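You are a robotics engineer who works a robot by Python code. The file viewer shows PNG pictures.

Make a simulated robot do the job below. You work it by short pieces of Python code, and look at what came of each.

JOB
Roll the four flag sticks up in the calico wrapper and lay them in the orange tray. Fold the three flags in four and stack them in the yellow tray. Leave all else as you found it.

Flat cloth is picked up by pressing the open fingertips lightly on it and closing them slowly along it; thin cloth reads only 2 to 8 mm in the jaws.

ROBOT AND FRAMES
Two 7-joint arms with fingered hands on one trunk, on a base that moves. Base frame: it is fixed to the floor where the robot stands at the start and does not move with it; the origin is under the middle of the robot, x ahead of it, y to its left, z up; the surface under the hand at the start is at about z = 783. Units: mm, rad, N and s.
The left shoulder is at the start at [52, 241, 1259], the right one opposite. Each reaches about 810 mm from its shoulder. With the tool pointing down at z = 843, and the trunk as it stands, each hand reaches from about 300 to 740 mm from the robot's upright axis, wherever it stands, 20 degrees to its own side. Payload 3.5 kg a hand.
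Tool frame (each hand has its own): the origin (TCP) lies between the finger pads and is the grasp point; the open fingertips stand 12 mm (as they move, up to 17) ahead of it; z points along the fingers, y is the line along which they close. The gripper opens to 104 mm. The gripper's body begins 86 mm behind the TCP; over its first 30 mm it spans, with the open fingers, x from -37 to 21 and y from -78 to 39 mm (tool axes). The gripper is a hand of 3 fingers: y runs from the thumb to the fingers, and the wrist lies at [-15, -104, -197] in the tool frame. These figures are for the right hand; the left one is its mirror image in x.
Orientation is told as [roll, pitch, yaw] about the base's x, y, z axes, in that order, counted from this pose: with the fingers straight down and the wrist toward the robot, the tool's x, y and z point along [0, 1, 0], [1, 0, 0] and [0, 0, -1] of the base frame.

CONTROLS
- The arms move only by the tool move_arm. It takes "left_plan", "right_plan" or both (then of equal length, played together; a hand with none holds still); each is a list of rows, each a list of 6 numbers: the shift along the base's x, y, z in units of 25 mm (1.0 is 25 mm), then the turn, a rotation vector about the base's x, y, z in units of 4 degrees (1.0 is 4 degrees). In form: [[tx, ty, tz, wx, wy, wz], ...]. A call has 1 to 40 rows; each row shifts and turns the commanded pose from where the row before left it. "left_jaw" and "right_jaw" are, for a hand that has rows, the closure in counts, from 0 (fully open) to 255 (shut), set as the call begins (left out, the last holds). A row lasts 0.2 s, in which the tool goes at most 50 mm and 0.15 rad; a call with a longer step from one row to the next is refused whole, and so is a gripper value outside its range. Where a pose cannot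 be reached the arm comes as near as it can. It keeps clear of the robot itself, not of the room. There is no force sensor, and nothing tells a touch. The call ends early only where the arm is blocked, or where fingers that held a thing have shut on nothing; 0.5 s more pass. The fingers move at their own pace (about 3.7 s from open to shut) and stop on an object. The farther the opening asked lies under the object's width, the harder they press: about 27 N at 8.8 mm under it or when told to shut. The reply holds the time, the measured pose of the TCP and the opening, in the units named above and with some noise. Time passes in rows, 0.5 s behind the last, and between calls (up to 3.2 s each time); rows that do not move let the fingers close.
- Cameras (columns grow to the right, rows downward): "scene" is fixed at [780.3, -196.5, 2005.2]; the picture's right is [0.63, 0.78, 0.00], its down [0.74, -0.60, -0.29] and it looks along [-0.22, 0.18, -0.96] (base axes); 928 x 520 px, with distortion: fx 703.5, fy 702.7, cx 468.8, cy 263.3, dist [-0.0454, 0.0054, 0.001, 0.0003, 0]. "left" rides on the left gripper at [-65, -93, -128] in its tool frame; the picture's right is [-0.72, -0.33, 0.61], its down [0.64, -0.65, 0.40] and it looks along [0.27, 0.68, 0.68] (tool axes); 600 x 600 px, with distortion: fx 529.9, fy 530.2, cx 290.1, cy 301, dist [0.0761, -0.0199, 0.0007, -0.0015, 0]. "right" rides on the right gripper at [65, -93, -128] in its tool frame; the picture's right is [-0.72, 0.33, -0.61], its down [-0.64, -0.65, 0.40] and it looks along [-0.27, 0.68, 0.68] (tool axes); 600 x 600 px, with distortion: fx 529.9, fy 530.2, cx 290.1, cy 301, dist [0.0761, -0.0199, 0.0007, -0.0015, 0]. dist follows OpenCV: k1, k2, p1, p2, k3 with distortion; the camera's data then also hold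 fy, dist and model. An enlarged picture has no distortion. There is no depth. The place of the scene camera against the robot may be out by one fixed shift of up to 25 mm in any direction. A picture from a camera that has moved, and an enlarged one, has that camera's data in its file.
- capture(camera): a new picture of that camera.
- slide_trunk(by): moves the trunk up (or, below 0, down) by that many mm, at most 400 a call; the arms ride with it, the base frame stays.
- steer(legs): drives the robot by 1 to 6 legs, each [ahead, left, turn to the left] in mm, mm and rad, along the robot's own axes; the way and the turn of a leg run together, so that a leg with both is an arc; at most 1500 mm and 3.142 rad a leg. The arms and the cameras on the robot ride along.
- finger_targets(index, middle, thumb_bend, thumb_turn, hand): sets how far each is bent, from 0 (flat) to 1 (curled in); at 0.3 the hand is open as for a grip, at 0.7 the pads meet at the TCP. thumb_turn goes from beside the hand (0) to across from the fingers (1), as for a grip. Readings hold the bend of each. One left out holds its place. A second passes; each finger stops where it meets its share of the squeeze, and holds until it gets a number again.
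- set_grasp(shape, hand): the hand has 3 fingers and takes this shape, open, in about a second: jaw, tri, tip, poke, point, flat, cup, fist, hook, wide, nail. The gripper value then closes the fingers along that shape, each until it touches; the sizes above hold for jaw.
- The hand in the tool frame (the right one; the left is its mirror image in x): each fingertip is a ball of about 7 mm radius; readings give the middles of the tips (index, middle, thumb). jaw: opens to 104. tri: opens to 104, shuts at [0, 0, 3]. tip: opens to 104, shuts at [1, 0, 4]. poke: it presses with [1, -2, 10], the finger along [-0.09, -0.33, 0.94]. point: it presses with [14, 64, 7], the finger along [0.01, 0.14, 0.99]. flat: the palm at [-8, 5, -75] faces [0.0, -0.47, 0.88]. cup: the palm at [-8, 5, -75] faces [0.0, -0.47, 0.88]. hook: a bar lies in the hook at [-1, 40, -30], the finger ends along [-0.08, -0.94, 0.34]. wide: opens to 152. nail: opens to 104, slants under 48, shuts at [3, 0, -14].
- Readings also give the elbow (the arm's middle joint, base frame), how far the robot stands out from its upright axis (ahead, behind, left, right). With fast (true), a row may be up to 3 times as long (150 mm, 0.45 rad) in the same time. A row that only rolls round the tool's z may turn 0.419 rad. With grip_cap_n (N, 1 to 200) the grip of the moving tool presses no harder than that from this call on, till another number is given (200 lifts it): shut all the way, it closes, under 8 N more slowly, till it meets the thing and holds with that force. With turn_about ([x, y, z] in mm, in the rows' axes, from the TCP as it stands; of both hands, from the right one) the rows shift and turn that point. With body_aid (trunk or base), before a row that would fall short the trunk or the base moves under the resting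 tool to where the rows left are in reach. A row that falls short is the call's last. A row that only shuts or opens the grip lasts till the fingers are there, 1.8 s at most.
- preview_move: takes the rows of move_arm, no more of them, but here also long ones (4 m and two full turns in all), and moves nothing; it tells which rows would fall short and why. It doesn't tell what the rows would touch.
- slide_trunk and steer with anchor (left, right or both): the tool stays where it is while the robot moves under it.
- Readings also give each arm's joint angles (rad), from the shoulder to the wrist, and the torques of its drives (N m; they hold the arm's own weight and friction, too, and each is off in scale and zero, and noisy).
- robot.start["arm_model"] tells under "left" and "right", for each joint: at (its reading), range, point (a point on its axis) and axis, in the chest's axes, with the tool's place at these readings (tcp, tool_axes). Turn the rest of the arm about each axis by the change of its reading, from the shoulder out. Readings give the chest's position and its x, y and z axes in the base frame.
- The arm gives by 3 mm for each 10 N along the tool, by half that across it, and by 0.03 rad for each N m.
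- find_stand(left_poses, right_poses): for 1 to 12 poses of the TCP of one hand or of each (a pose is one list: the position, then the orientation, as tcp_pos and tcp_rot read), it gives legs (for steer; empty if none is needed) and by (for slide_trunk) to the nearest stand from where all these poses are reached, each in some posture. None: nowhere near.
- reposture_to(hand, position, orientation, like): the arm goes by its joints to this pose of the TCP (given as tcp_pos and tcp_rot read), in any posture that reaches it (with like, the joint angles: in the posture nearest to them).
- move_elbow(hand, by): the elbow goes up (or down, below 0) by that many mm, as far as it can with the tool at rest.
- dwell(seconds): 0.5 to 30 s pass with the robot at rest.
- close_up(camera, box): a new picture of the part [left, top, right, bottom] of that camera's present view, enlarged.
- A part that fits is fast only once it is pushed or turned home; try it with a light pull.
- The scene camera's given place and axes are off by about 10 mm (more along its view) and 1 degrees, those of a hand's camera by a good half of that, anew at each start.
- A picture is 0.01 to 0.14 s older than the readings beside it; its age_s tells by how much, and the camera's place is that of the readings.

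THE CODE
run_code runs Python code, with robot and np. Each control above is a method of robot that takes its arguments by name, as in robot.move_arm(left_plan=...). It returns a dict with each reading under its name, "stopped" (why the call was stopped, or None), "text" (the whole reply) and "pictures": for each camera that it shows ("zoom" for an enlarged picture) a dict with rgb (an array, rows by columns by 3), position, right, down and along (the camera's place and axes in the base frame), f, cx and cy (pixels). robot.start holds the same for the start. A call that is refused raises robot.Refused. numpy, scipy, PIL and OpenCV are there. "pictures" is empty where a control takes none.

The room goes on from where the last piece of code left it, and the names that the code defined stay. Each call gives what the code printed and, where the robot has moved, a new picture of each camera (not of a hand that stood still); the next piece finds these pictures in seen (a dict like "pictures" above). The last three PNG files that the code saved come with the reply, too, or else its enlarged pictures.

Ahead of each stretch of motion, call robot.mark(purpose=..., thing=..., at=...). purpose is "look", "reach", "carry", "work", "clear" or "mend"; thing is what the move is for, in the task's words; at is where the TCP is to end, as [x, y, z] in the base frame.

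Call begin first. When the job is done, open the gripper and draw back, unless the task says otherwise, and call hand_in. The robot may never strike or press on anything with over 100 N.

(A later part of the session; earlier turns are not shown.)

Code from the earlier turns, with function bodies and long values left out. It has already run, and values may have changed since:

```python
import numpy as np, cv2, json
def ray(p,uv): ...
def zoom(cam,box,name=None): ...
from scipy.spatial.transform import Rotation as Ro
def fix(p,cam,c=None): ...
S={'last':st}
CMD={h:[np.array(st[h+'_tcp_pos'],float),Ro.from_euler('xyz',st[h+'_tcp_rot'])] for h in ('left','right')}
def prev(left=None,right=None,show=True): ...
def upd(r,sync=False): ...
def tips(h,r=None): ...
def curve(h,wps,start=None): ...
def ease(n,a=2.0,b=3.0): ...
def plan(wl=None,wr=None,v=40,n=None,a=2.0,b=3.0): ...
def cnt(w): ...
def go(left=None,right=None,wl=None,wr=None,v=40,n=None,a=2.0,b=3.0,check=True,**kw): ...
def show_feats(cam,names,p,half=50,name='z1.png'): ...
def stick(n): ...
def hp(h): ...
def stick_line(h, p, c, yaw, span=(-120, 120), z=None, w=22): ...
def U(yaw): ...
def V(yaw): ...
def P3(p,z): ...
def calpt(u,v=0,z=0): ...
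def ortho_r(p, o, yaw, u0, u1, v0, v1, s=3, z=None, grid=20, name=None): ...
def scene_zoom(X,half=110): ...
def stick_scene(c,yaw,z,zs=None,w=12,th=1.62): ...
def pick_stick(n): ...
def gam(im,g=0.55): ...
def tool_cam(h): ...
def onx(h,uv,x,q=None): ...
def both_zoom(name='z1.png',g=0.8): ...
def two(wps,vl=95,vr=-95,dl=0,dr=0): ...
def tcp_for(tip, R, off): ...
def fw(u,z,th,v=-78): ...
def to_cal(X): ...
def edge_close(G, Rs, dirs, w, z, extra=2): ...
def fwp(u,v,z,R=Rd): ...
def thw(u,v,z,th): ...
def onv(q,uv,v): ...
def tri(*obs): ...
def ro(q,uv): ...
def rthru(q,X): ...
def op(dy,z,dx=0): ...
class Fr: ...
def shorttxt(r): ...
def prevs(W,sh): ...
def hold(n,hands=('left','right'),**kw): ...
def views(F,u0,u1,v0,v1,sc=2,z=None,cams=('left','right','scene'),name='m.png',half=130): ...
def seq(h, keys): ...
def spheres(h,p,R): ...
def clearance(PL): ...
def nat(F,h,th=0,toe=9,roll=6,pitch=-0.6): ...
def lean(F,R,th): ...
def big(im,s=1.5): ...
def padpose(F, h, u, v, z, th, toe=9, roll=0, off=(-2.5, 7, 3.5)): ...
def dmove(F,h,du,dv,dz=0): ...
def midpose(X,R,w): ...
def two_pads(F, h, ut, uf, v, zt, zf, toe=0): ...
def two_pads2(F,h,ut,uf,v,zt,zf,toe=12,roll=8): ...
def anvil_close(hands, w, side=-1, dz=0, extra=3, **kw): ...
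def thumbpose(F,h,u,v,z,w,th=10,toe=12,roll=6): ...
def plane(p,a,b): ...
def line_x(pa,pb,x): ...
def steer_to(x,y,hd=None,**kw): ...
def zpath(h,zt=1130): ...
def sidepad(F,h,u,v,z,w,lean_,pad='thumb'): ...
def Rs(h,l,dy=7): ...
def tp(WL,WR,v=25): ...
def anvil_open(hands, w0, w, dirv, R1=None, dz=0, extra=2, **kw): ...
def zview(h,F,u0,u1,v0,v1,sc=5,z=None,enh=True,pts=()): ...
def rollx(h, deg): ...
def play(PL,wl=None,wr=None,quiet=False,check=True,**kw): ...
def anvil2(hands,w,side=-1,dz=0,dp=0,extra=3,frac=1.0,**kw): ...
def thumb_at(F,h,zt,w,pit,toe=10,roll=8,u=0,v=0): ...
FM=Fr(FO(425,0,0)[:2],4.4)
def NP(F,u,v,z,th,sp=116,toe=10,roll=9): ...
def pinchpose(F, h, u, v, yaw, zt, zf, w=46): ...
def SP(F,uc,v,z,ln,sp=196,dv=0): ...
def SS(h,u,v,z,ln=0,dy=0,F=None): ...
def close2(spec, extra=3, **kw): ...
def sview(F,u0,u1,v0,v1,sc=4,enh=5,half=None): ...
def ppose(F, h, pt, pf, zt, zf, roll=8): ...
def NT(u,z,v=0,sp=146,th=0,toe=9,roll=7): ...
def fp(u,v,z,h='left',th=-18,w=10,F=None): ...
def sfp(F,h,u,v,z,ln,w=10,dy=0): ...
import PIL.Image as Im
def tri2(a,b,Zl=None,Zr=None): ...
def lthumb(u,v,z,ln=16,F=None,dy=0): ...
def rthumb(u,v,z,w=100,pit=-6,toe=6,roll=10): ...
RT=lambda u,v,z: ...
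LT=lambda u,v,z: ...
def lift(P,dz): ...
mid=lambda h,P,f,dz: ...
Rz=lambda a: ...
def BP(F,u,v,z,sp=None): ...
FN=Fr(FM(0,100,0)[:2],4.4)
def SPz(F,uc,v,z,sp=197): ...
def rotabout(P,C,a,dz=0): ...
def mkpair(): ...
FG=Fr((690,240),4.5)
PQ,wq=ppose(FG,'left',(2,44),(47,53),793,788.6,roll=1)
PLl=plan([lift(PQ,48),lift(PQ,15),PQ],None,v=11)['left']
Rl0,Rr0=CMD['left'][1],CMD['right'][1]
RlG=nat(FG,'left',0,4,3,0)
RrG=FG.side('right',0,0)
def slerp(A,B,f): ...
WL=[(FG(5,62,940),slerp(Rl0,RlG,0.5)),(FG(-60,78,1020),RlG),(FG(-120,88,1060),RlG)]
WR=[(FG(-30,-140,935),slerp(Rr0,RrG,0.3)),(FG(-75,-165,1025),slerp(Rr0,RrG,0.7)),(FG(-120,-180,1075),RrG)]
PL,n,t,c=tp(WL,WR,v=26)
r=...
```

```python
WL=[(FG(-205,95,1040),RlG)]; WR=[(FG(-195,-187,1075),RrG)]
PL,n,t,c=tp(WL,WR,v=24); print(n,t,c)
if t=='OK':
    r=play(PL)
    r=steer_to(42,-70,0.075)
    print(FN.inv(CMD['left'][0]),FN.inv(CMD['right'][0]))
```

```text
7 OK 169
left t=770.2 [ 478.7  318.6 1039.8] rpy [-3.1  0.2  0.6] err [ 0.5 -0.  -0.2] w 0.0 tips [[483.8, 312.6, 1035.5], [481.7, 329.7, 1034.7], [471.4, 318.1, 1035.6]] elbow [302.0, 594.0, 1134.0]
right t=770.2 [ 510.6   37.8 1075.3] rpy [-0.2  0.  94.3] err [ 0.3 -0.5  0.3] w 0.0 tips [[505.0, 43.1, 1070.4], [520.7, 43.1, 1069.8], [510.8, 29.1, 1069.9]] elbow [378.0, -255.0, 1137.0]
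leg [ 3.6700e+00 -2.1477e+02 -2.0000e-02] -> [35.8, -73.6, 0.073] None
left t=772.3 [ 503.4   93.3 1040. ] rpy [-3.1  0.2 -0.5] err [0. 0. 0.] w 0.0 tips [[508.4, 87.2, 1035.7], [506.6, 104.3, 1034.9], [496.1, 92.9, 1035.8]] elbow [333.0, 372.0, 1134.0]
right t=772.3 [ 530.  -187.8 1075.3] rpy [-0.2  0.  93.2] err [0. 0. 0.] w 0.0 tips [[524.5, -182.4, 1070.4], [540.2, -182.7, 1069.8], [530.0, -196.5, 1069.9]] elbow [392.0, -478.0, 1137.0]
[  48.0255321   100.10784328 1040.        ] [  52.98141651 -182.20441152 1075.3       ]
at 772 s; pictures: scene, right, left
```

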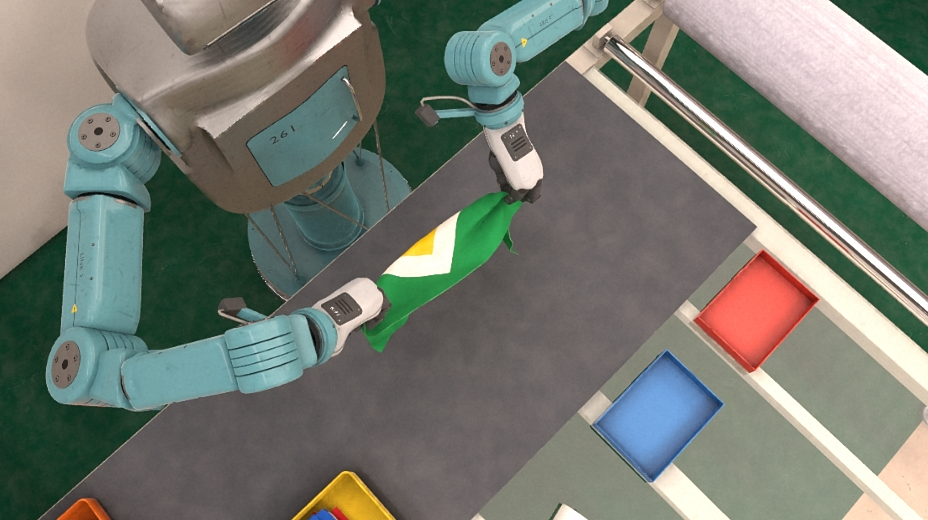

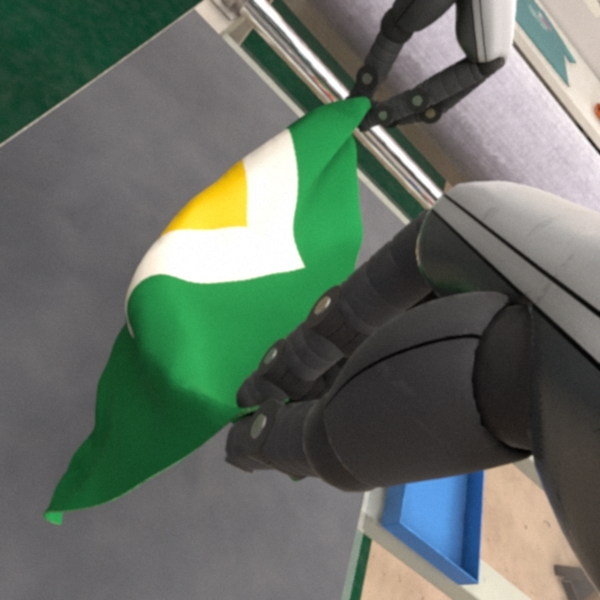

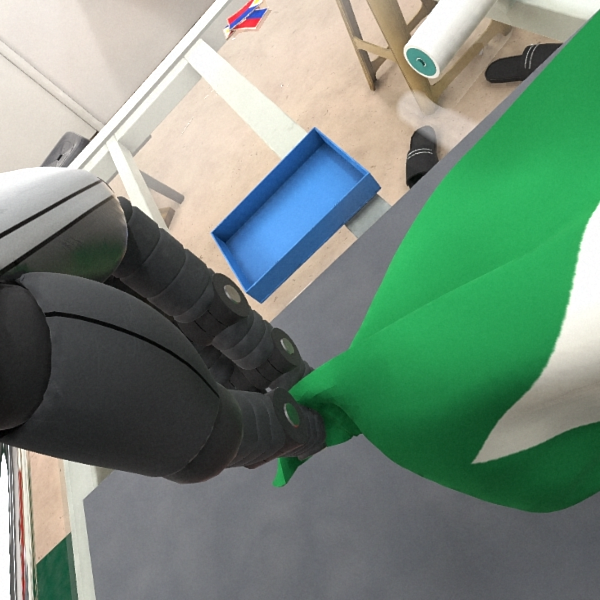

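```python
q=fix(zoom('scene',[330,170,570,370]),'scene'); Im.fromarray(gam(q['rgb'],0.75)).resize((q['rgb'].shape[1]*2,q['rgb'].shape[0]*2),Im.LANCZOS).save('g.png')
pS=fix(hp('scene'),'scene'); pR=fix(hp('right'),'right')
X,e=tri2((379,351),(48,517),pS,pR); print(FN.inv(X).round(0),e)
o=np.array(pS['position']); d=ray(pS,(517,253))[0]; print([FN.inv(o+d*(z-o[2])/d[2]).round(0) for z in (900,870,840)])
```

```text
[  51. -185.  862.] 0.490069841514442
[array([ 94.,  85., 900.]), array([ 88.,  93., 870.]), array([ 83., 101., 840.])]
at 774 s; pictures: g.png
```

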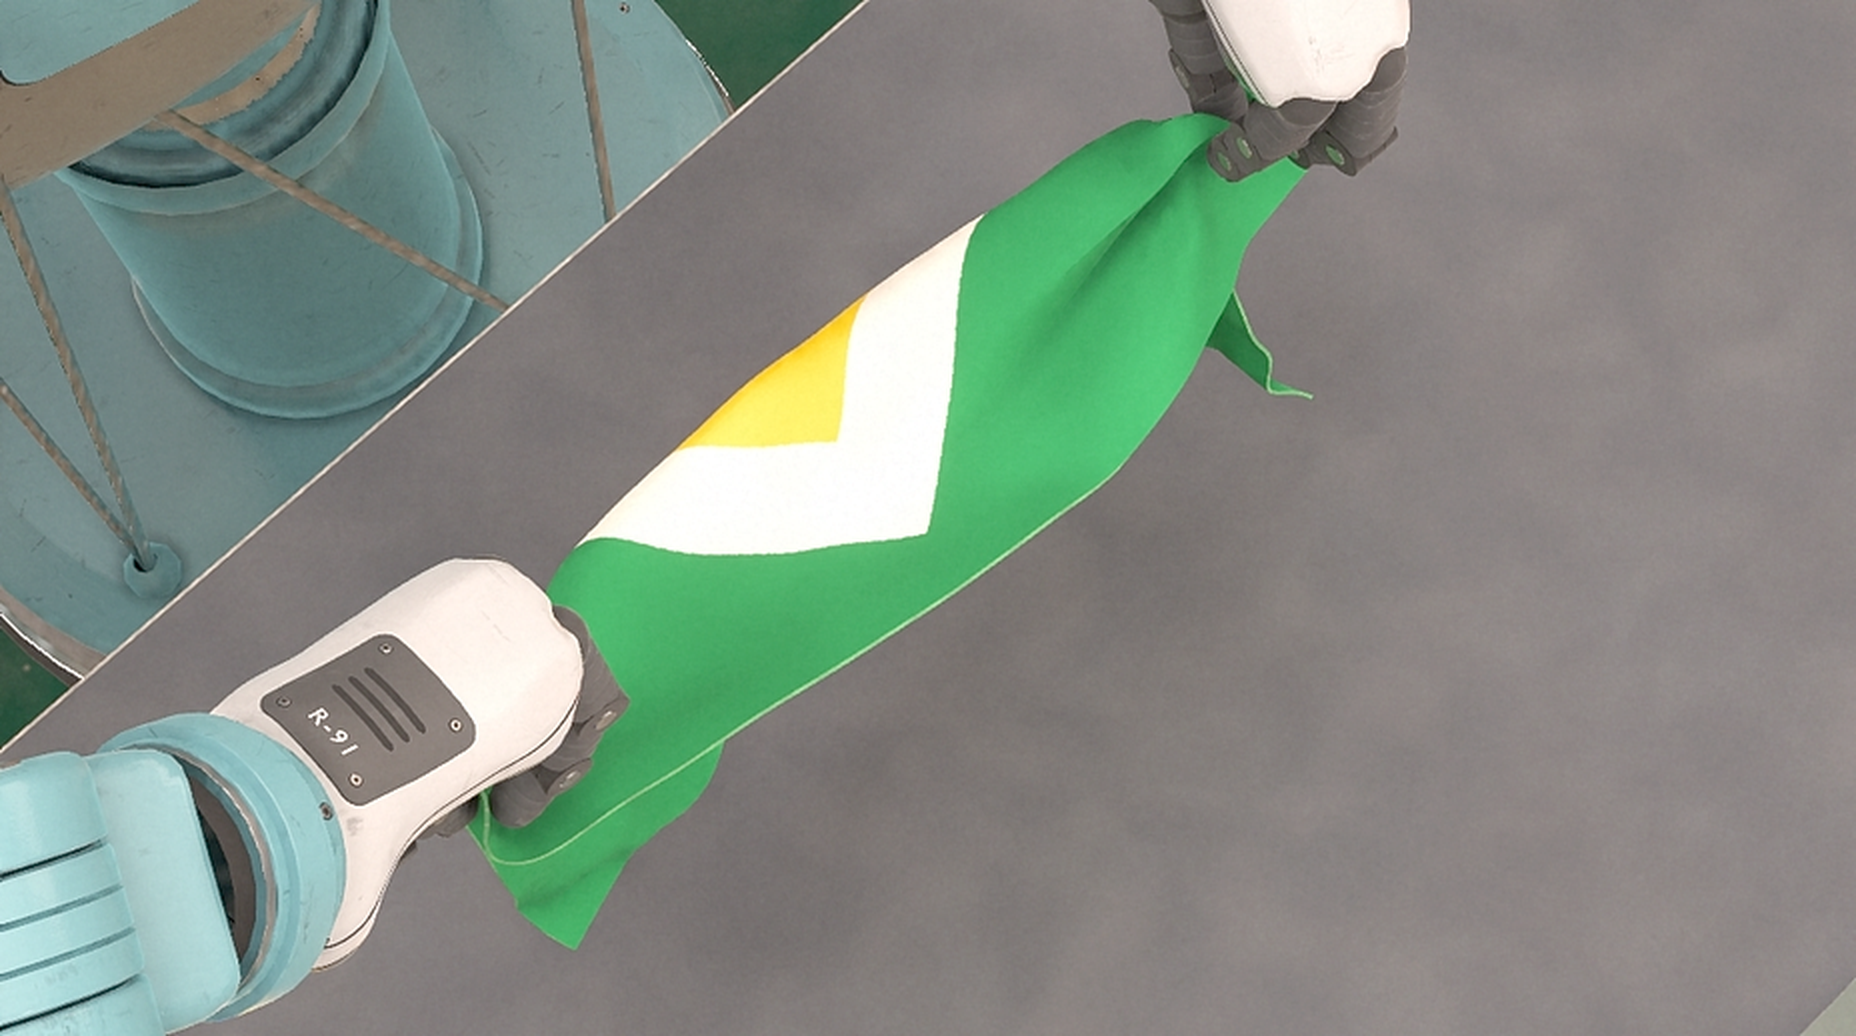

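```python
robot.mark(purpose='work',thing='green flag: lay flat',at=[float(x) for x in FN(170,-180,797)])
bx,by,bh=S['last']['robot x, y, heading']
r=steer_to(bx-113*np.cos(0.077),by-113*np.sin(0.077),0.076)
print(FN.inv(CMD['left'][0]),FN.inv(CMD['right'][0]))
RlN=nat(FN,'left',0,4,3,0); RrN=FN.side('right',0,0)
def GP(ul,zl,ur,zr,vl=101,vr=-181): return (FN(ul,vl,zl),RlN),(FN(ur,vr,zr),RrN)
W=[GP(-125,985,-105,1020),GP(-118,958,-92,992),GP(-75,938,-42,965),GP(-30,895,5,915),GP(5,850,45,860)]
PL,n,t,c=tp([w[0] for w in W],[w[1] for w in W],v=22); print(n,t,c)
```

```text
leg [-113.     -0.45    0.  ] -> [-76.1, -83.7, 0.085] None
left t=775.4 [ 389.1   88.  1039.6] rpy [-3.1  0.2 -0.1] err [0. 0. 0.] w 0.0 tips [[394.2, 82.0, 1035.3], [392.2, 99.0, 1034.5], [381.8, 87.6, 1035.4]] elbow [216.0, 365.0, 1134.0]
right t=775.4 [ 417.8 -192.9 1075.1] rpy [-0.2  0.  93.6] err [0. 0. 0.] w 0.0 tips [[412.3, -187.5, 1070.2], [428.0, -187.7, 1069.6], [417.9, -201.6, 1069.7]] elbow [281.0, -484.0, 1137.0]
[ -66.34420833  103.5924486  1039.6       ] [ -59.27916934 -178.6815056  1075.1       ]
17 OK 180
at 776 s; pictures: scene, right, left
```

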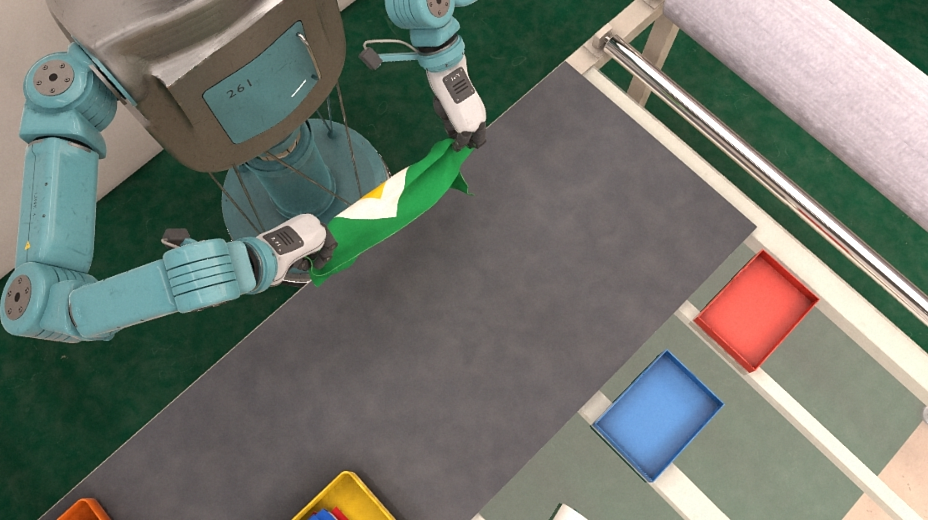

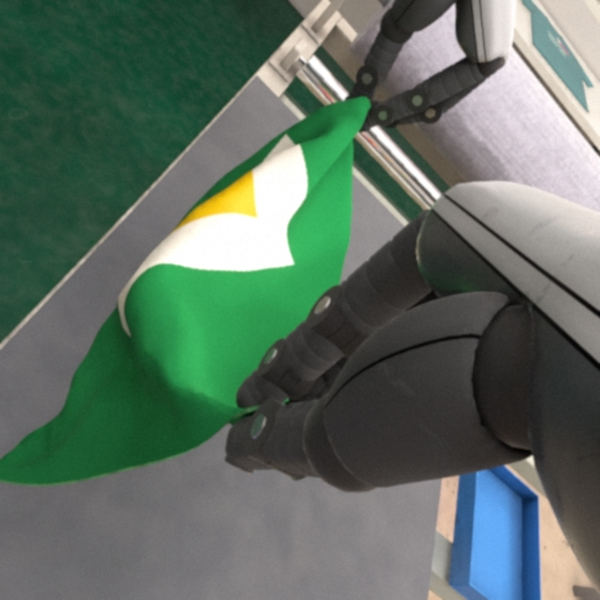

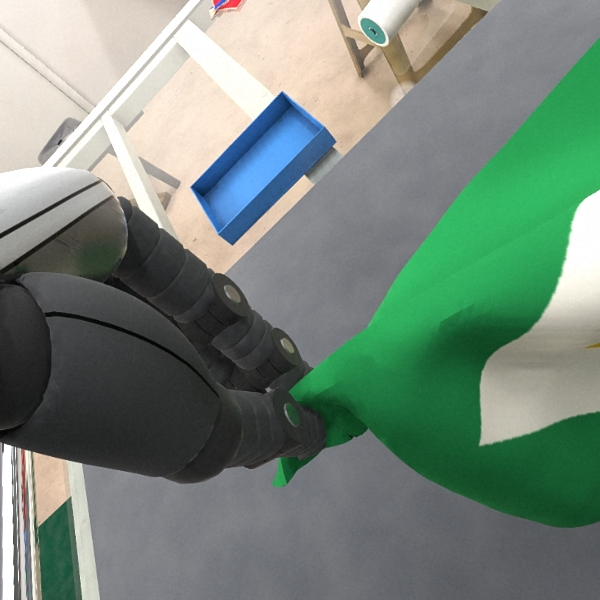

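```python
W=[GP(-125,985,-105,1022),GP(-118,954,-92,994),GP(-70,935,-40,970),GP(-28,895,5,920),GP(5,850,45,860)]
PL,n,t,c=tp([w[0] for w in W],[w[1] for w in W],v=22); print(n,t,c)
if t=='OK': r=play(PL)
Im.fromarray(sview(FN,-160,160,-260,180,sc=2.6,enh=2)).save('m2.png')
```

```text
17 OK 180
left t=782.2 [459.6  90.6 850.3] rpy [-3.1  0.1  0.4] err [-0.8 -0.3  0.3] w 0.0 tips [[464.7, 84.6, 846.0], [462.6, 101.7, 845.2], [452.3, 90.1, 846.1]] elbow [207.0, 353.0, 1046.0]
right t=782.2 [ 520.5 -187.2  860.3] rpy [ 0.  -0.1 94.3] err [-1.4  0.   0.3] w 0.0 tips [[514.9, -181.9, 855.4], [530.6, -181.9, 854.8], [520.7, -195.9, 854.9]] elbow [298.0, -424.0, 1049.0]
at 782 s; pictures: scene, right, left, m2.png
```

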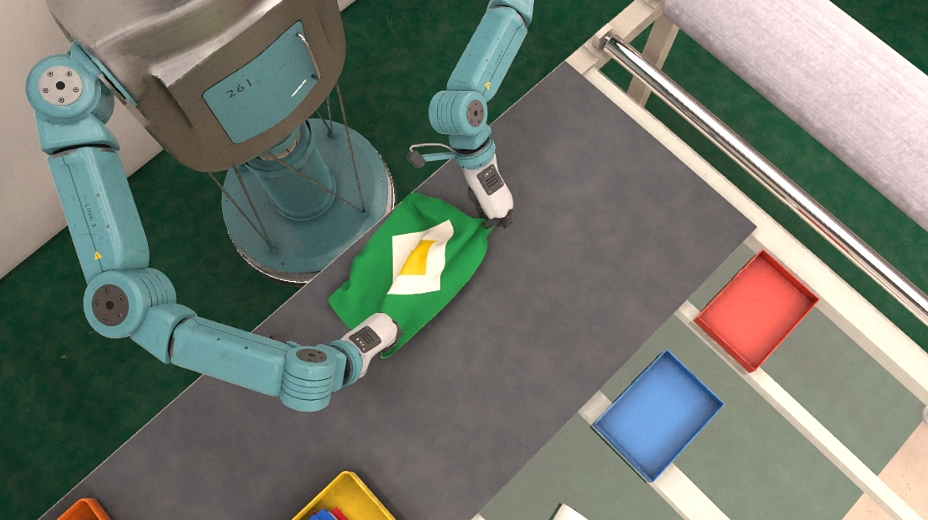

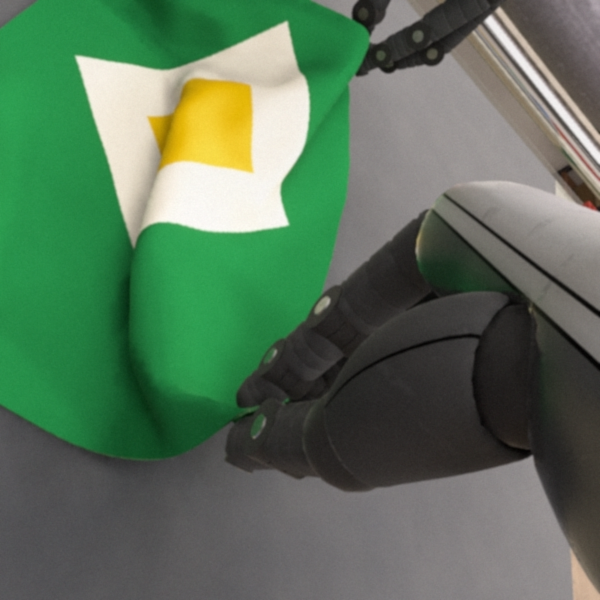

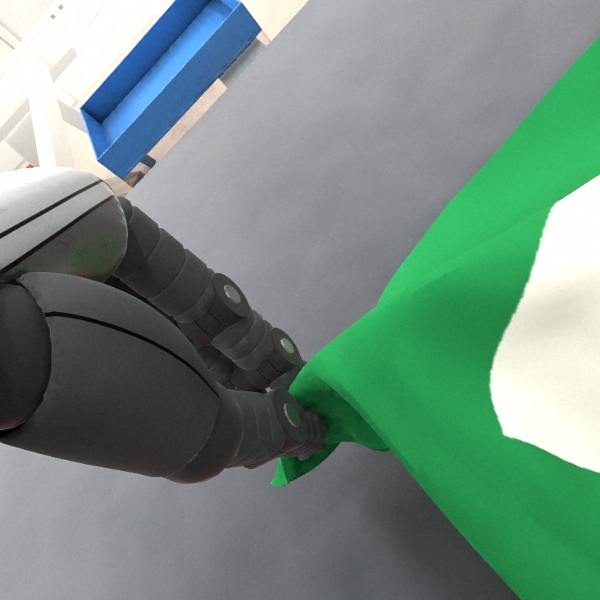

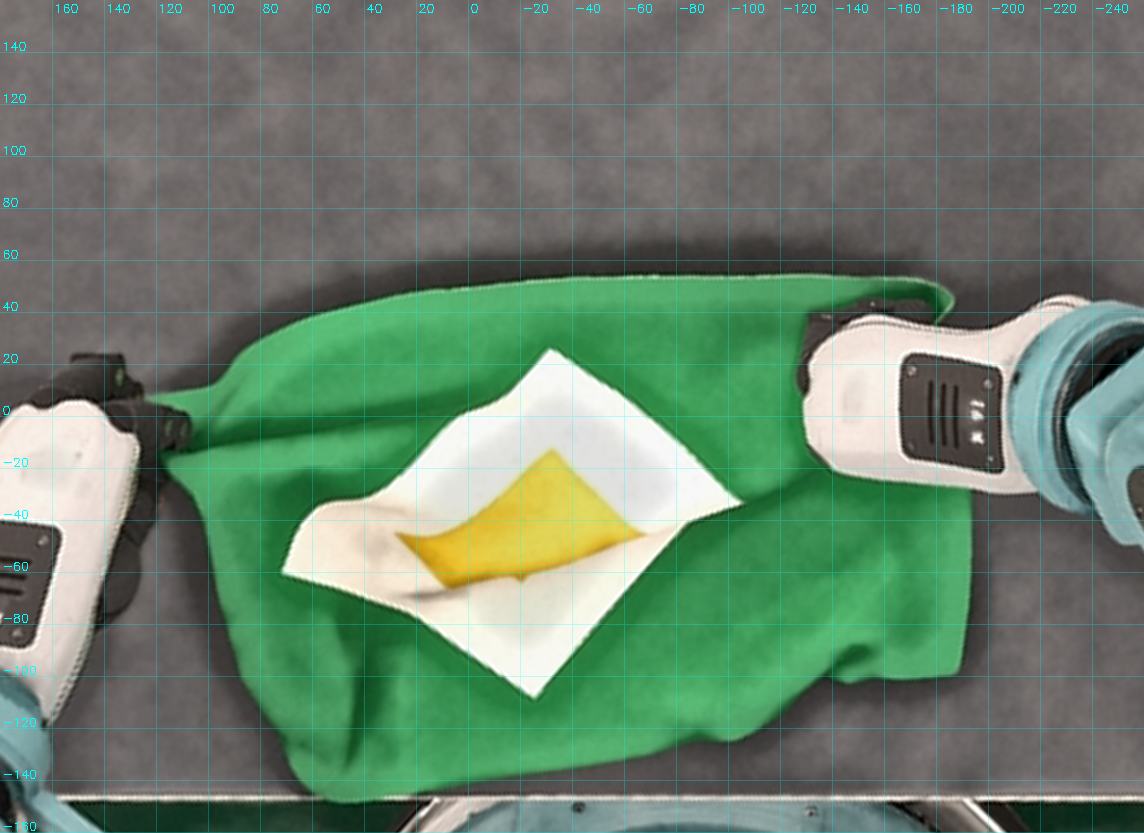

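```python
r=steer_to(35,-45,0.076)
print(FN.inv(CMD['left'][0]),FN.inv(CMD['right'][0]))
Im.fromarray(sview(FN,-140,220,-240,200,sc=2.6,enh=2)).save('m2.png')
```

```text
leg [ 1.1439e+02  2.9190e+01 -1.0000e-02] -> [33.5, -45.7, 0.068] None
left t=783.9 [571.5 123.8 850.6] rpy [-3.1  0.   0. ] err [0. 0. 0.] w 0.0 tips [[576.6, 117.8, 846.3], [574.6, 134.8, 845.5], [564.2, 123.4, 846.4]] elbow [321.0, 388.0, 1046.0]
right t=783.9 [ 630.9 -154.6  860.5] rpy [-0.  -0.1 93.9] err [0. 0. 0.] w 0.0 tips [[625.3, -149.3, 855.6], [641.1, -149.4, 855.0], [631.0, -163.3, 855.1]] elbow [407.0, -389.0, 1049.0]
[118.26475489 125.2933864  850.6       ] [ 156.13111094 -156.84321009  860.5       ]
at 784 s; pictures: scene, right, left, m2.png
```

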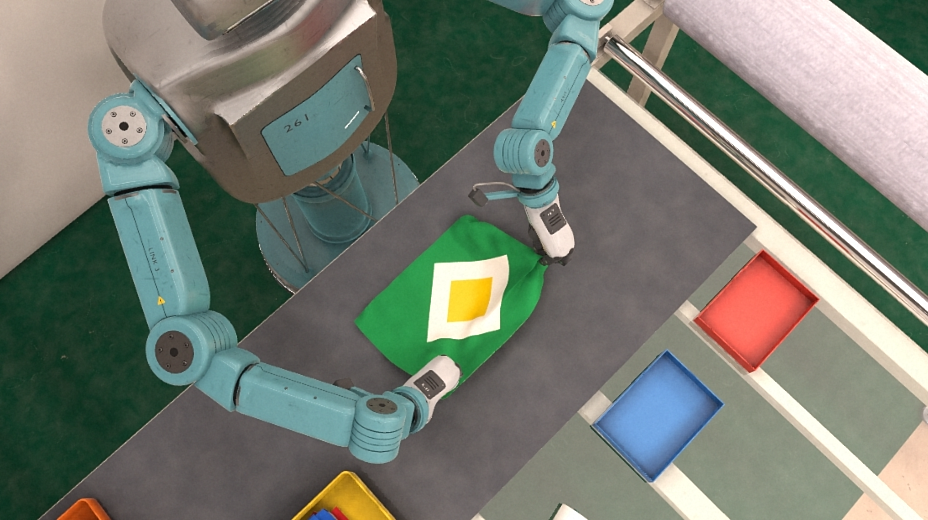

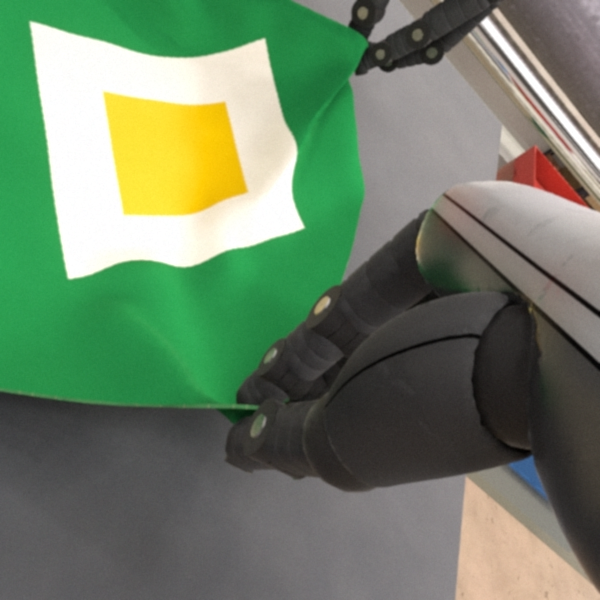

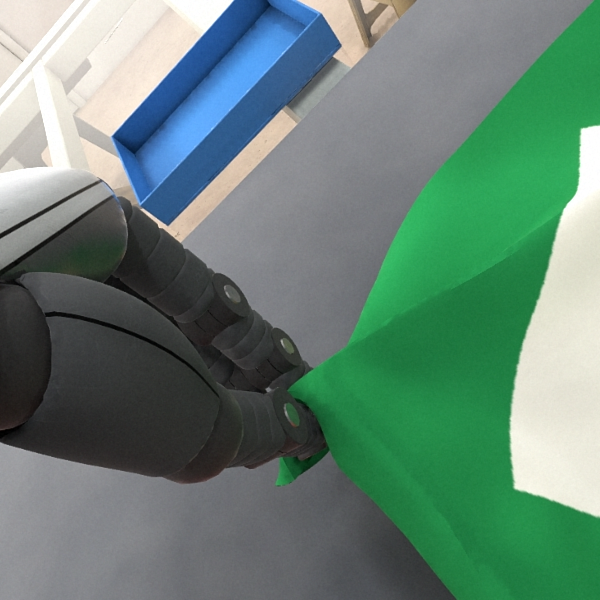

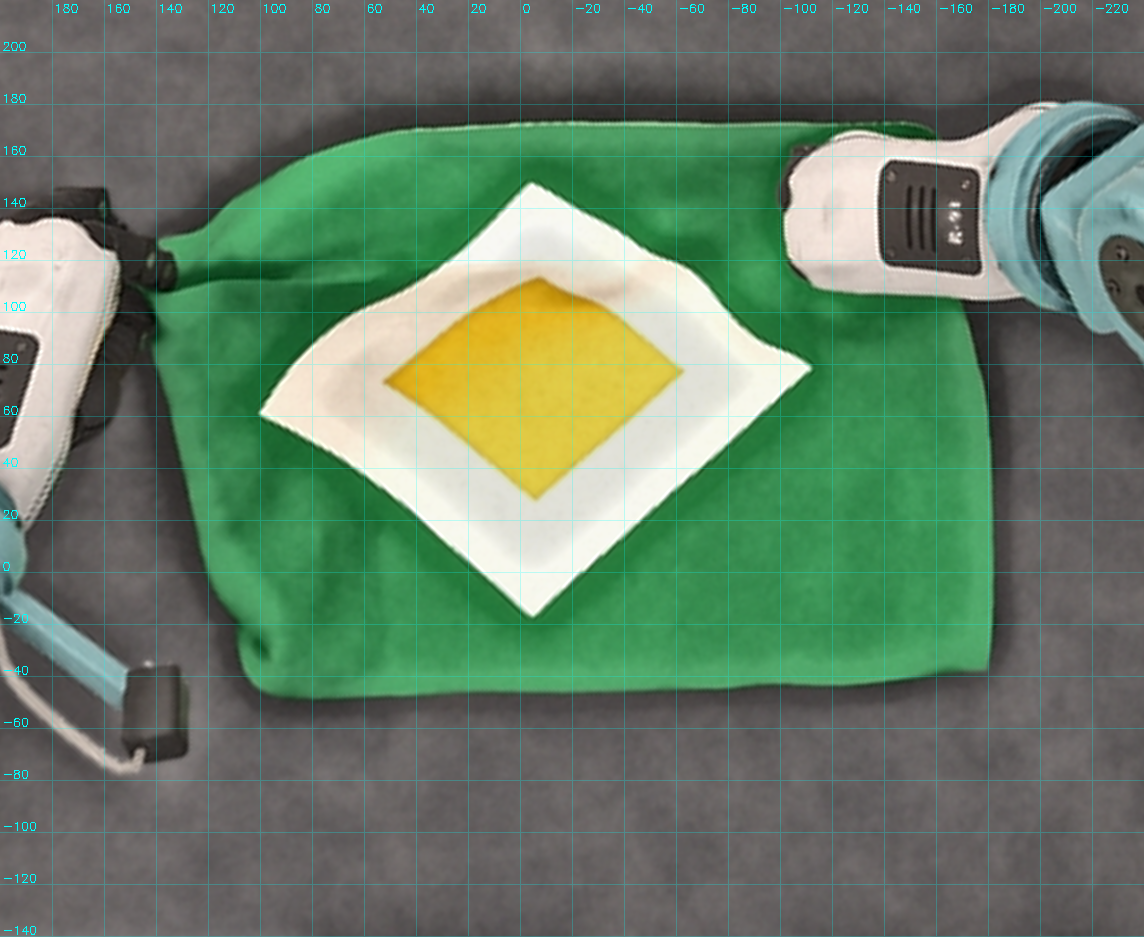

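```python
robot.mark(purpose='clear',thing='green flag',at=[float(x) for x in FN(122,128,825)])
cl=tuple(CMD['left'])
r=play({'left':seq('left',[(2,dmove(FN,'left',8,2,-26),cl[1]),(3,dmove(FN,'left',12,3,-30),cl[1])])},wl=46,quiet=True)
Pl=pinchpose(FN,'left',-16,-149,-90,789.9,788.9,w=46)
robot.mark(purpose='reach',thing='green flag: near right corner',at=[float(x) for x in Pl[0]])
WL=[(FN(122,128,875),cl[1]),(FN(50,30,905),Rz(-45)*cl[1]),(FN(-12,-100,870),Pl[1]),lift(Pl,45)]
PLl=plan(WL,None,v=34)['left']; PL={'left':PLl}; print(len(PLl),shorttxt(prev(PLl,None,show=False)),clearance(PL))
r=play(PL)
Im.fromarray(np.hstack([zview('left',FN,-70,70,-220,-90,sc=5,z=785,enh=False,pts=[(-22,-179),(-5,-179),(-16,-119)]),sview(FN,-140,210,-240,200,sc=2,enh=2)])).save('m2.png')
```

```text
21 OK [193, 200, 198, 184, 170, 157, 144, 132, 121, 111, 103, 98, 96, 97, 100, 105, 112, 109, 97, 91, 89]
left t=790.0 [ 459.7 -160.   837.8] rpy [  0.1   0.7 -85.4] err [ 1.  -0.  -0.3] w 45.4 tips [[456.7, -190.5, 833.2], [473.1, -188.7, 833.7], [456.9, -129.1, 835.7]] elbow [390.0, 212.0, 1038.0]
at 790 s; pictures: scene, left, m2.png
```

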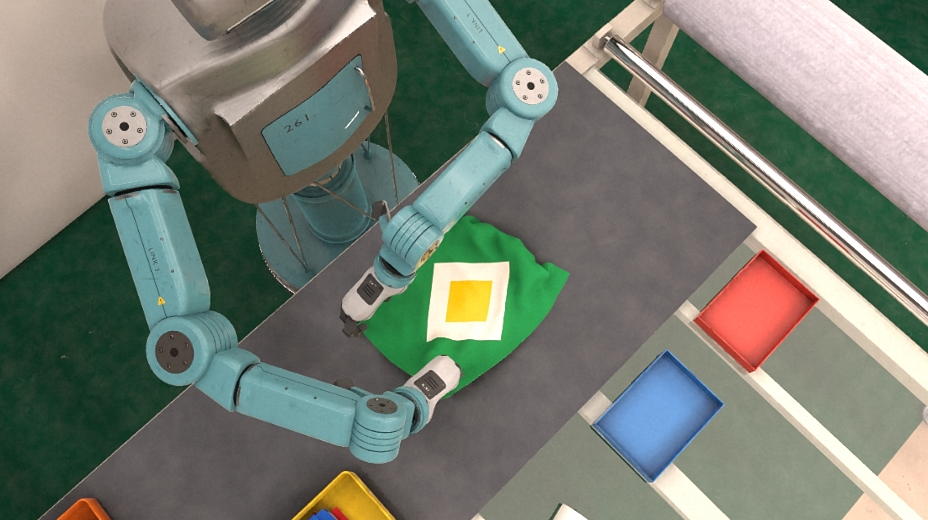

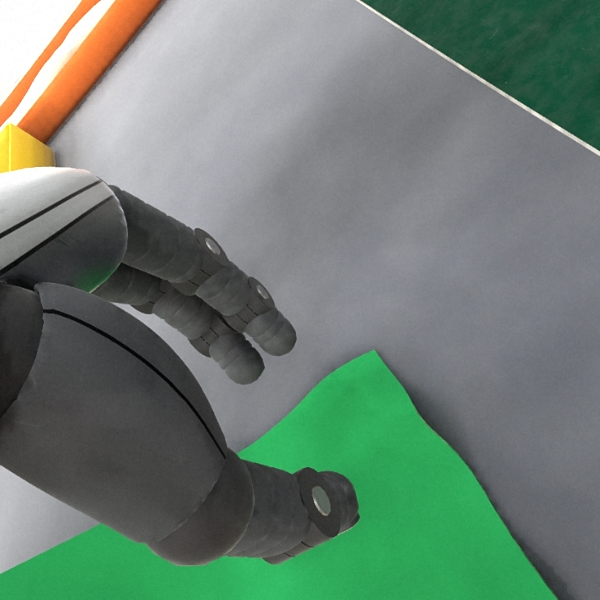

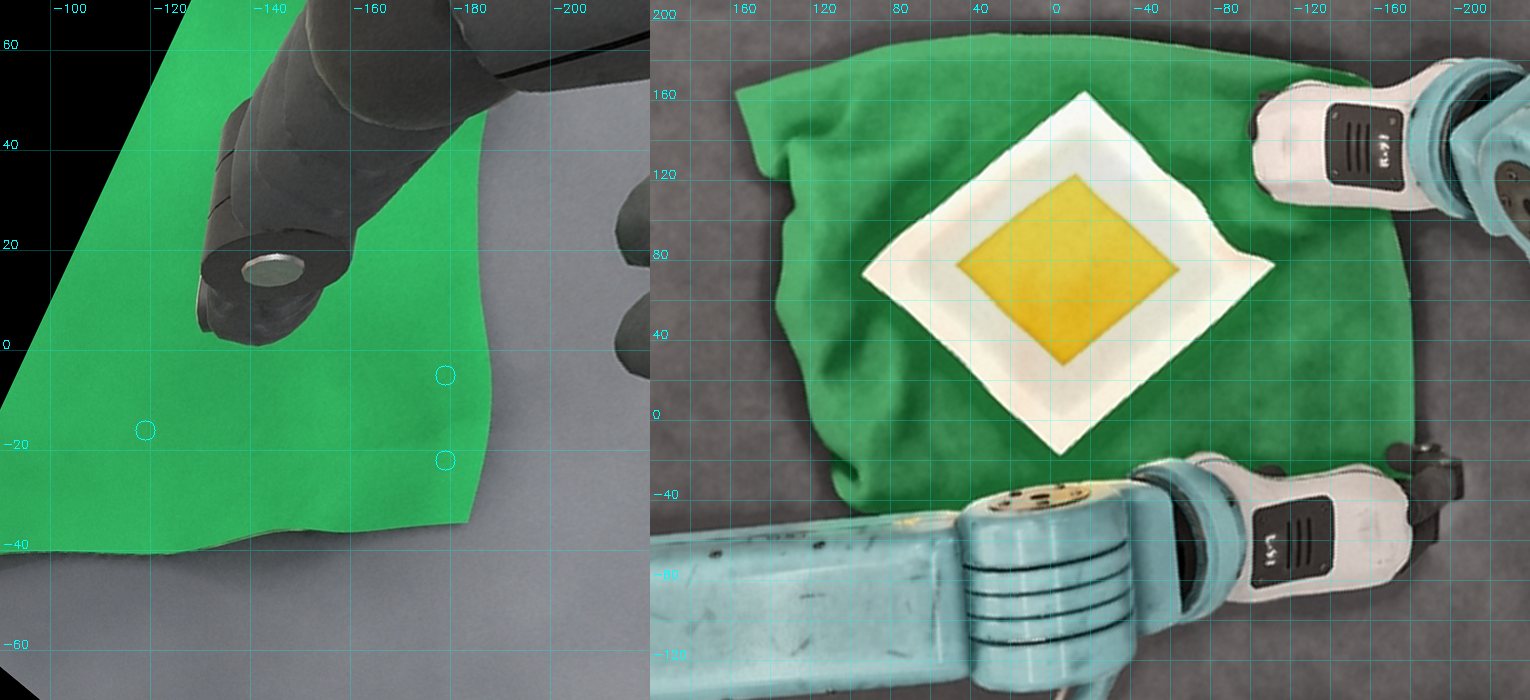

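```python
Pl=pinchpose(FN,'left',-15,-147.5,-90,790.6,789.3,w=46)
r=go(left=[Pl],v=15)
print(r['left_fingertips'],[FN.inv(t).round(1) for t in tips('left')])
r=close2({'left':(46,0,0.2,0,0)})
print(r['left_fingertips'],[FN.inv(t).round(1) for t in tips('left')])
robot.mark(purpose='work',thing='green flag: shake out and lay flat',at=[float(x) for x in FN(120,112,1140)])
r=go(left=[(dmove(FN,'left',-8,6,55),CMD['left'][1])],v=18)
```

```text
left t=791.3 [ 460.8 -159.3  795.8] rpy [  0.2   0.4 -85.4] err [ 1.2 -0.9  2.1] w 45.2 tips [[457.3, -189.1, 790.7], [474.2, -188.0, 791.8], [458.0, -128.4, 793.5]] elbow [381.0, 210.0, 1015.0]
[[-5.9, 29.5, 4.9], [11.0, 29.7, 3.8], [-0.3, -31.0, 2.5]] [array([ -19.6, -178. ,  790.7]), array([  -2.7, -178.1,  791.8]), array([ -14.2, -117.5,  793.5])]
left t=795.6 [ 460.4 -160.3  796.2] rpy [  0.    0.5 -85.5] err [ 0.8 -1.9  2.3] w 1.6 tips [[454.7, -172.9, 793.9], [473.4, -166.5, 792.2], [459.2, -157.1, 793.6]] elbow [381.0, 208.0, 1016.0]
[[-6.7, 12.1, 2.2], [12.5, 7.2, 3.9], [-0.9, -3.3, 2.6]] [array([ -21. , -161.5,  793.9]), array([  -1.8, -156.6,  792.2]), array([ -15.2, -146.1,  793.6])]
left t=797.2 [ 452.4 -152.6  849. ] rpy [ -0.1   0.8 -85.4] err [1.3 0.4 0.1] w 1.2 tips [[446.7, -165.2, 846.6], [464.7, -157.6, 844.6], [451.0, -149.8, 845.2]] elbow [391.0, 221.0, 1044.0]
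at 797 s; pictures: scene, left
```

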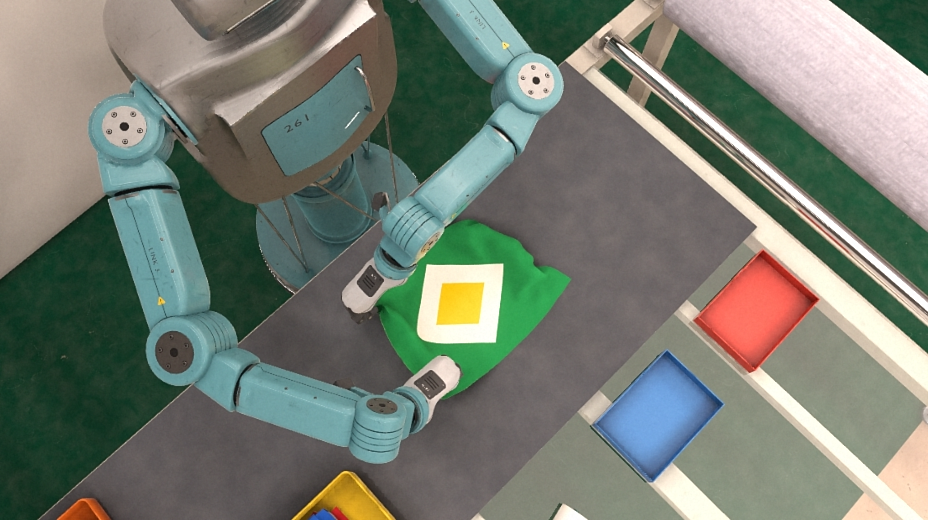

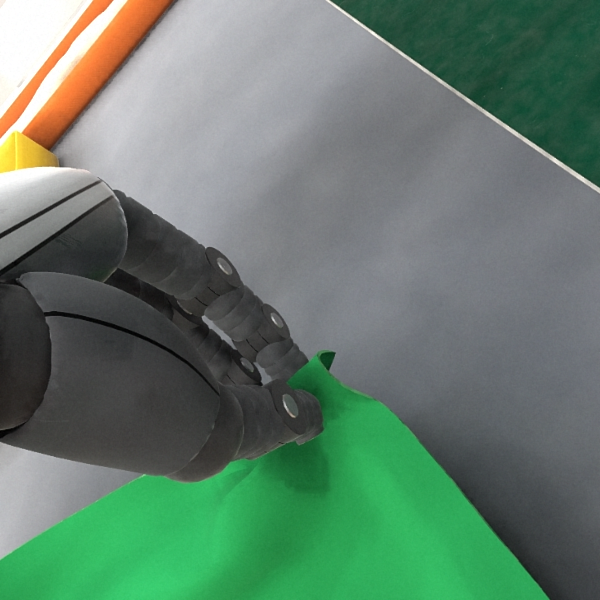

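```python
def GS(F,uc,v,z,dz=0,dv=0,sp=200,ln=0): return (F(uc-sp/2,v,z),F.side('left',ln,0)),(F(uc+sp/2,v+dv,z+dz),F.side('right',ln,0))
W=[GS(FN,50,-90,930,18,-15,194),GS(FN,30,10,1040,28,-5),GS(FN,18,110,1110,30,0)]
PL,n,t,c=tp([w[0] for w in W],[w[1] for w in W],v=30); print(n,t,c)
if t=='OK': r=play(PL)
```

```text
16 OK 96
left t=801.0 [ 373.8   94.4 1110.6] rpy [  0.2   0.1 -85.4] err [0.8 1.2 0.6] w 1.2 tips [[369.1, 80.6, 1108.8], [386.2, 89.4, 1106.3], [372.4, 97.2, 1106.8]] elbow [303.0, 425.0, 1162.0]
right t=801.0 [ 570.9  109.7 1140.1] rpy [ 0.1  0.  94.5] err [-1.5  1.2  0.1] w 0.0 tips [[565.3, 115.0, 1135.2], [581.0, 115.0, 1134.6], [571.1, 101.0, 1134.7]] elbow [402.0, -170.0, 1236.0]
at 801 s; pictures: scene, right, left
```

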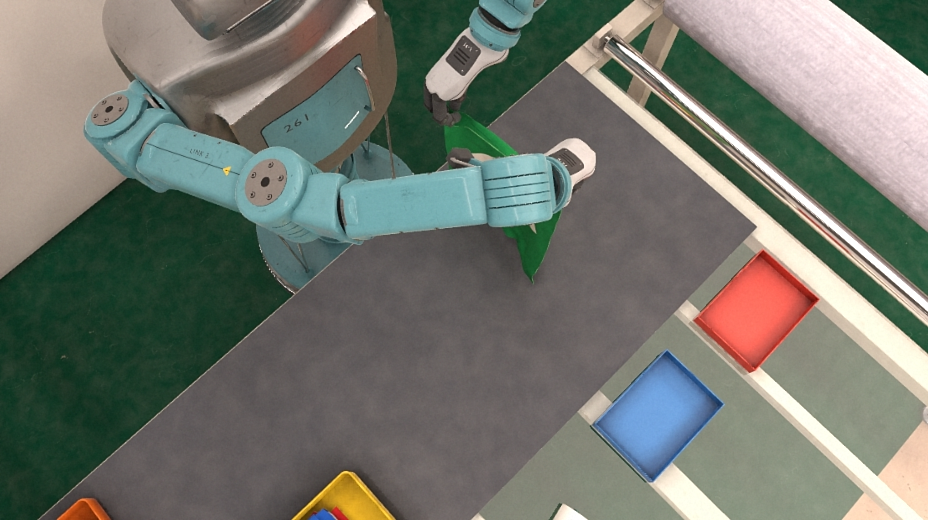

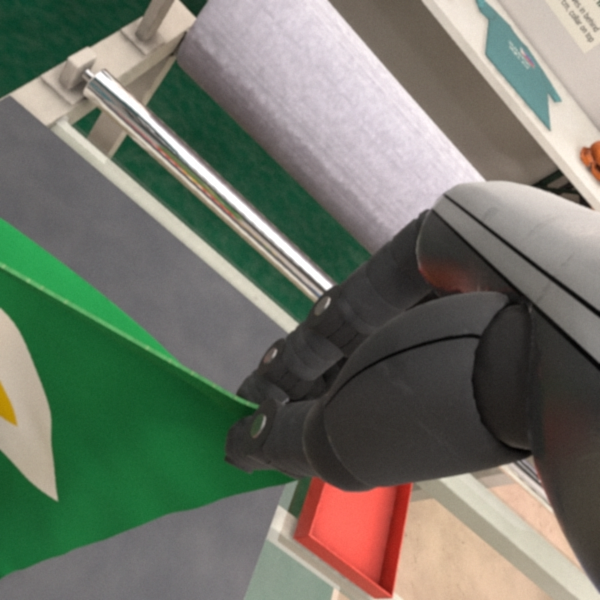

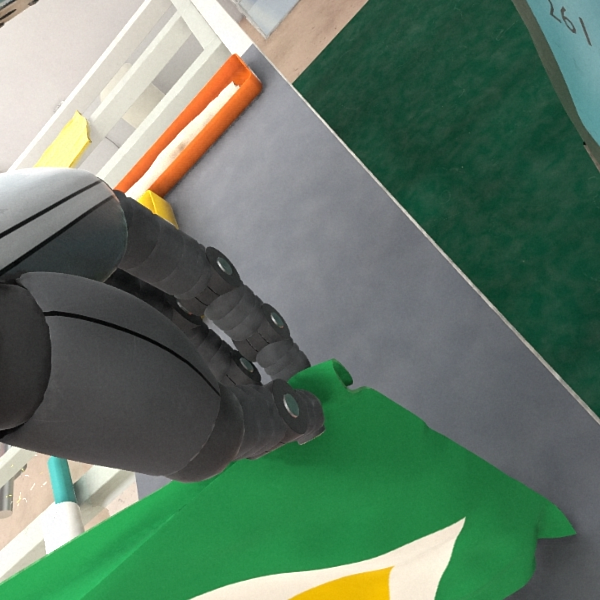

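```python
W=[GS(FN,18,108,1082,31,0),GS(FN,18,75,1062,31,-4),GS(FN,18,20,1022,28,-12),GS(FN,18,-60,945,20,-22),GS(FN,18,-140,865,10,-30)]
PL,n,t,c=tp([w[0] for w in W],[w[1] for w in W],v=24); print(n,t,c)
if t=='OK': r=play(PL)
Im.fromarray(sview(FN,-140,200,-260,180,sc=2.4,enh=2)).save('m2.png')
```

```text
20 OK 109
left t=807.5 [ 394.6 -154.8  866.3] rpy [  0.1   0.1 -85.4] err [2.4 1.3 1.3] w 1.2 tips [[389.9, -168.6, 864.5], [407.1, -160.9, 861.5], [393.2, -152.0, 862.5]] elbow [389.0, 228.9, 1042.0]
right t=807.5 [ 593.  -169.7  875.7] rpy [ 0.2 -0.1 94.5] err [-0.9  0.9  0.7] w 0.0 tips [[587.4, -164.4, 870.8], [603.1, -164.4, 870.2], [593.2, -178.4, 870.3]] elbow [391.0, -438.0, 1084.0]
at 808 s; pictures: scene, right, left, m2.png
```

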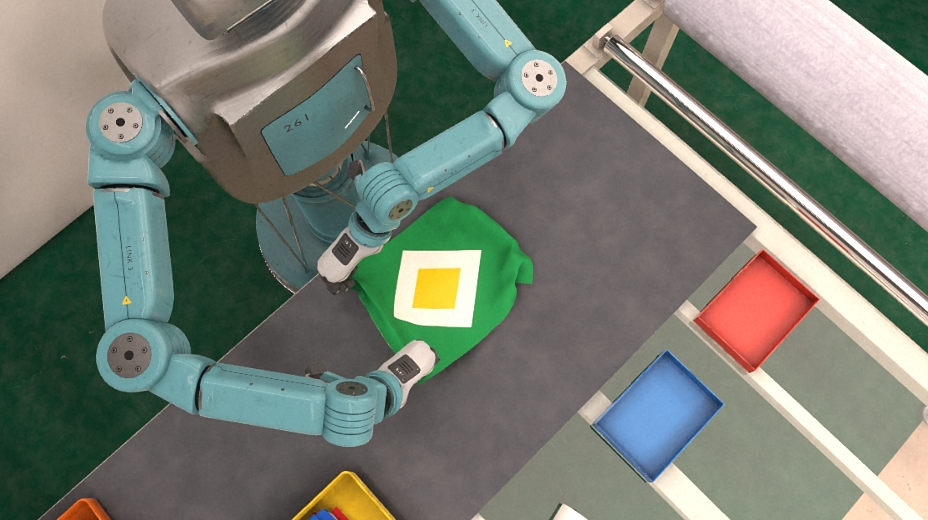

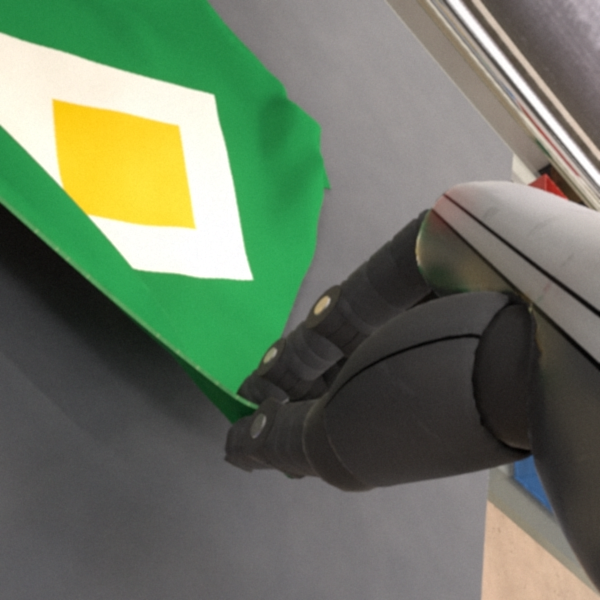

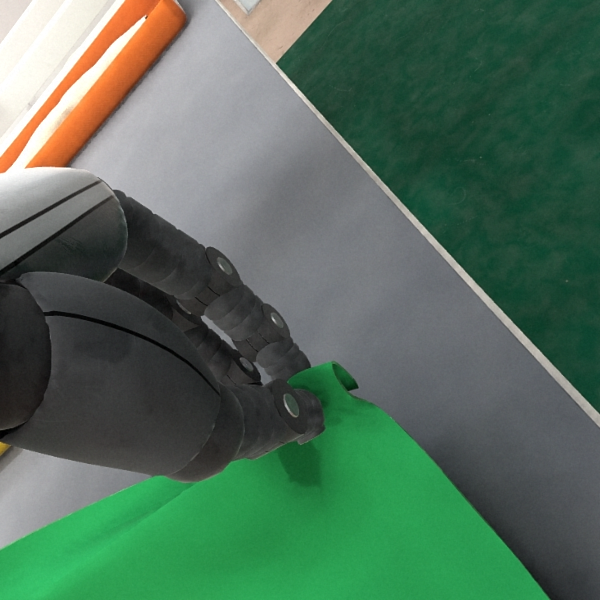

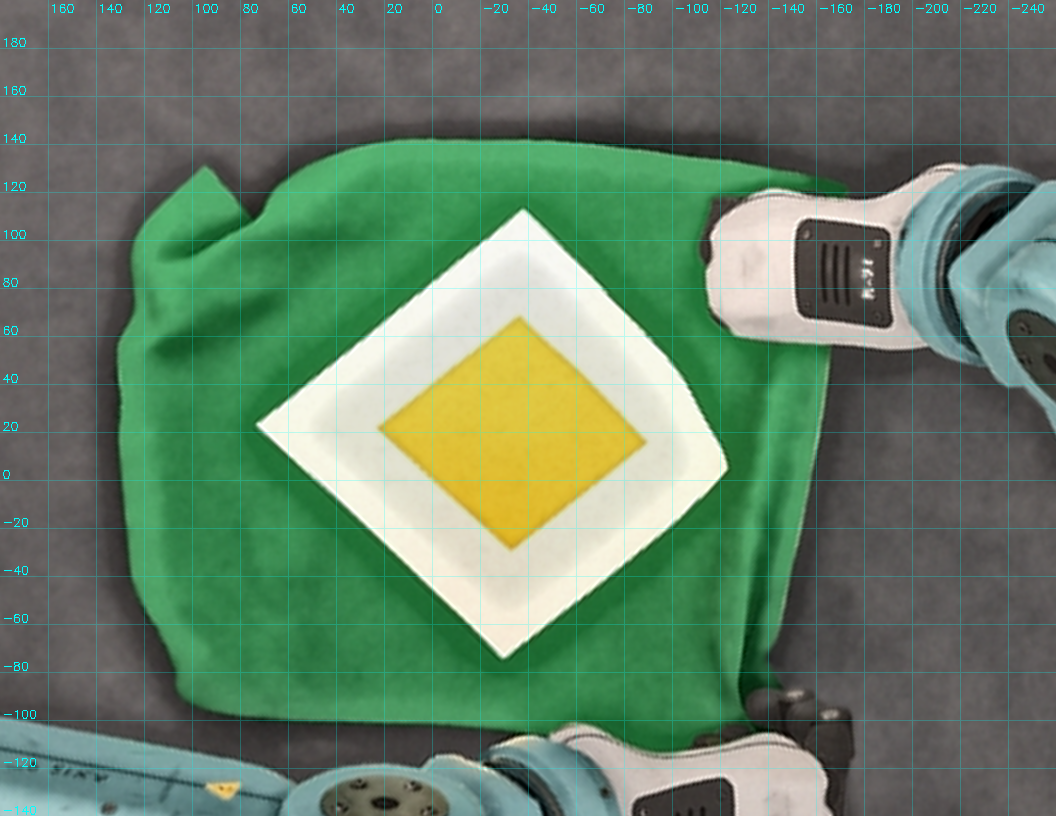

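```python
r=steer_to(44,-138,0.074)
print(FM.inv(CMD['left'][0]),FM.inv(CMD['right'][0]))
Im.fromarray(sview(FM,-140,200,-260,180,sc=2.4,enh=2)).save('m2.png')
```

```text
leg [ 3.900e+00 -9.288e+01  1.000e-02] -> [44.2, -135.6, 0.074] None
left t=809.1 [ 405.  -242.1  866.3] rpy [  0.1   0.  -85.2] err [0. 0. 0.] w 1.2 tips [[400.3, -255.9, 864.5], [417.6, -248.2, 861.5], [403.6, -239.3, 862.5]] elbow [398.0, 142.0, 1042.0]
right t=809.1 [ 603.4 -256.   875.1] rpy [ 0.2  0.  94.7] err [0. 0. 0.] w 0.0 tips [[597.7, -250.7, 870.2], [613.5, -250.7, 869.6], [603.6, -264.7, 869.7]] elbow [403.0, -525.0, 1084.0]
[ -75.81602075 -126.75449745  866.3       ] [ 120.9328508  -155.83458589  875.1       ]
at 809 s; pictures: scene, right, left, m2.png
```

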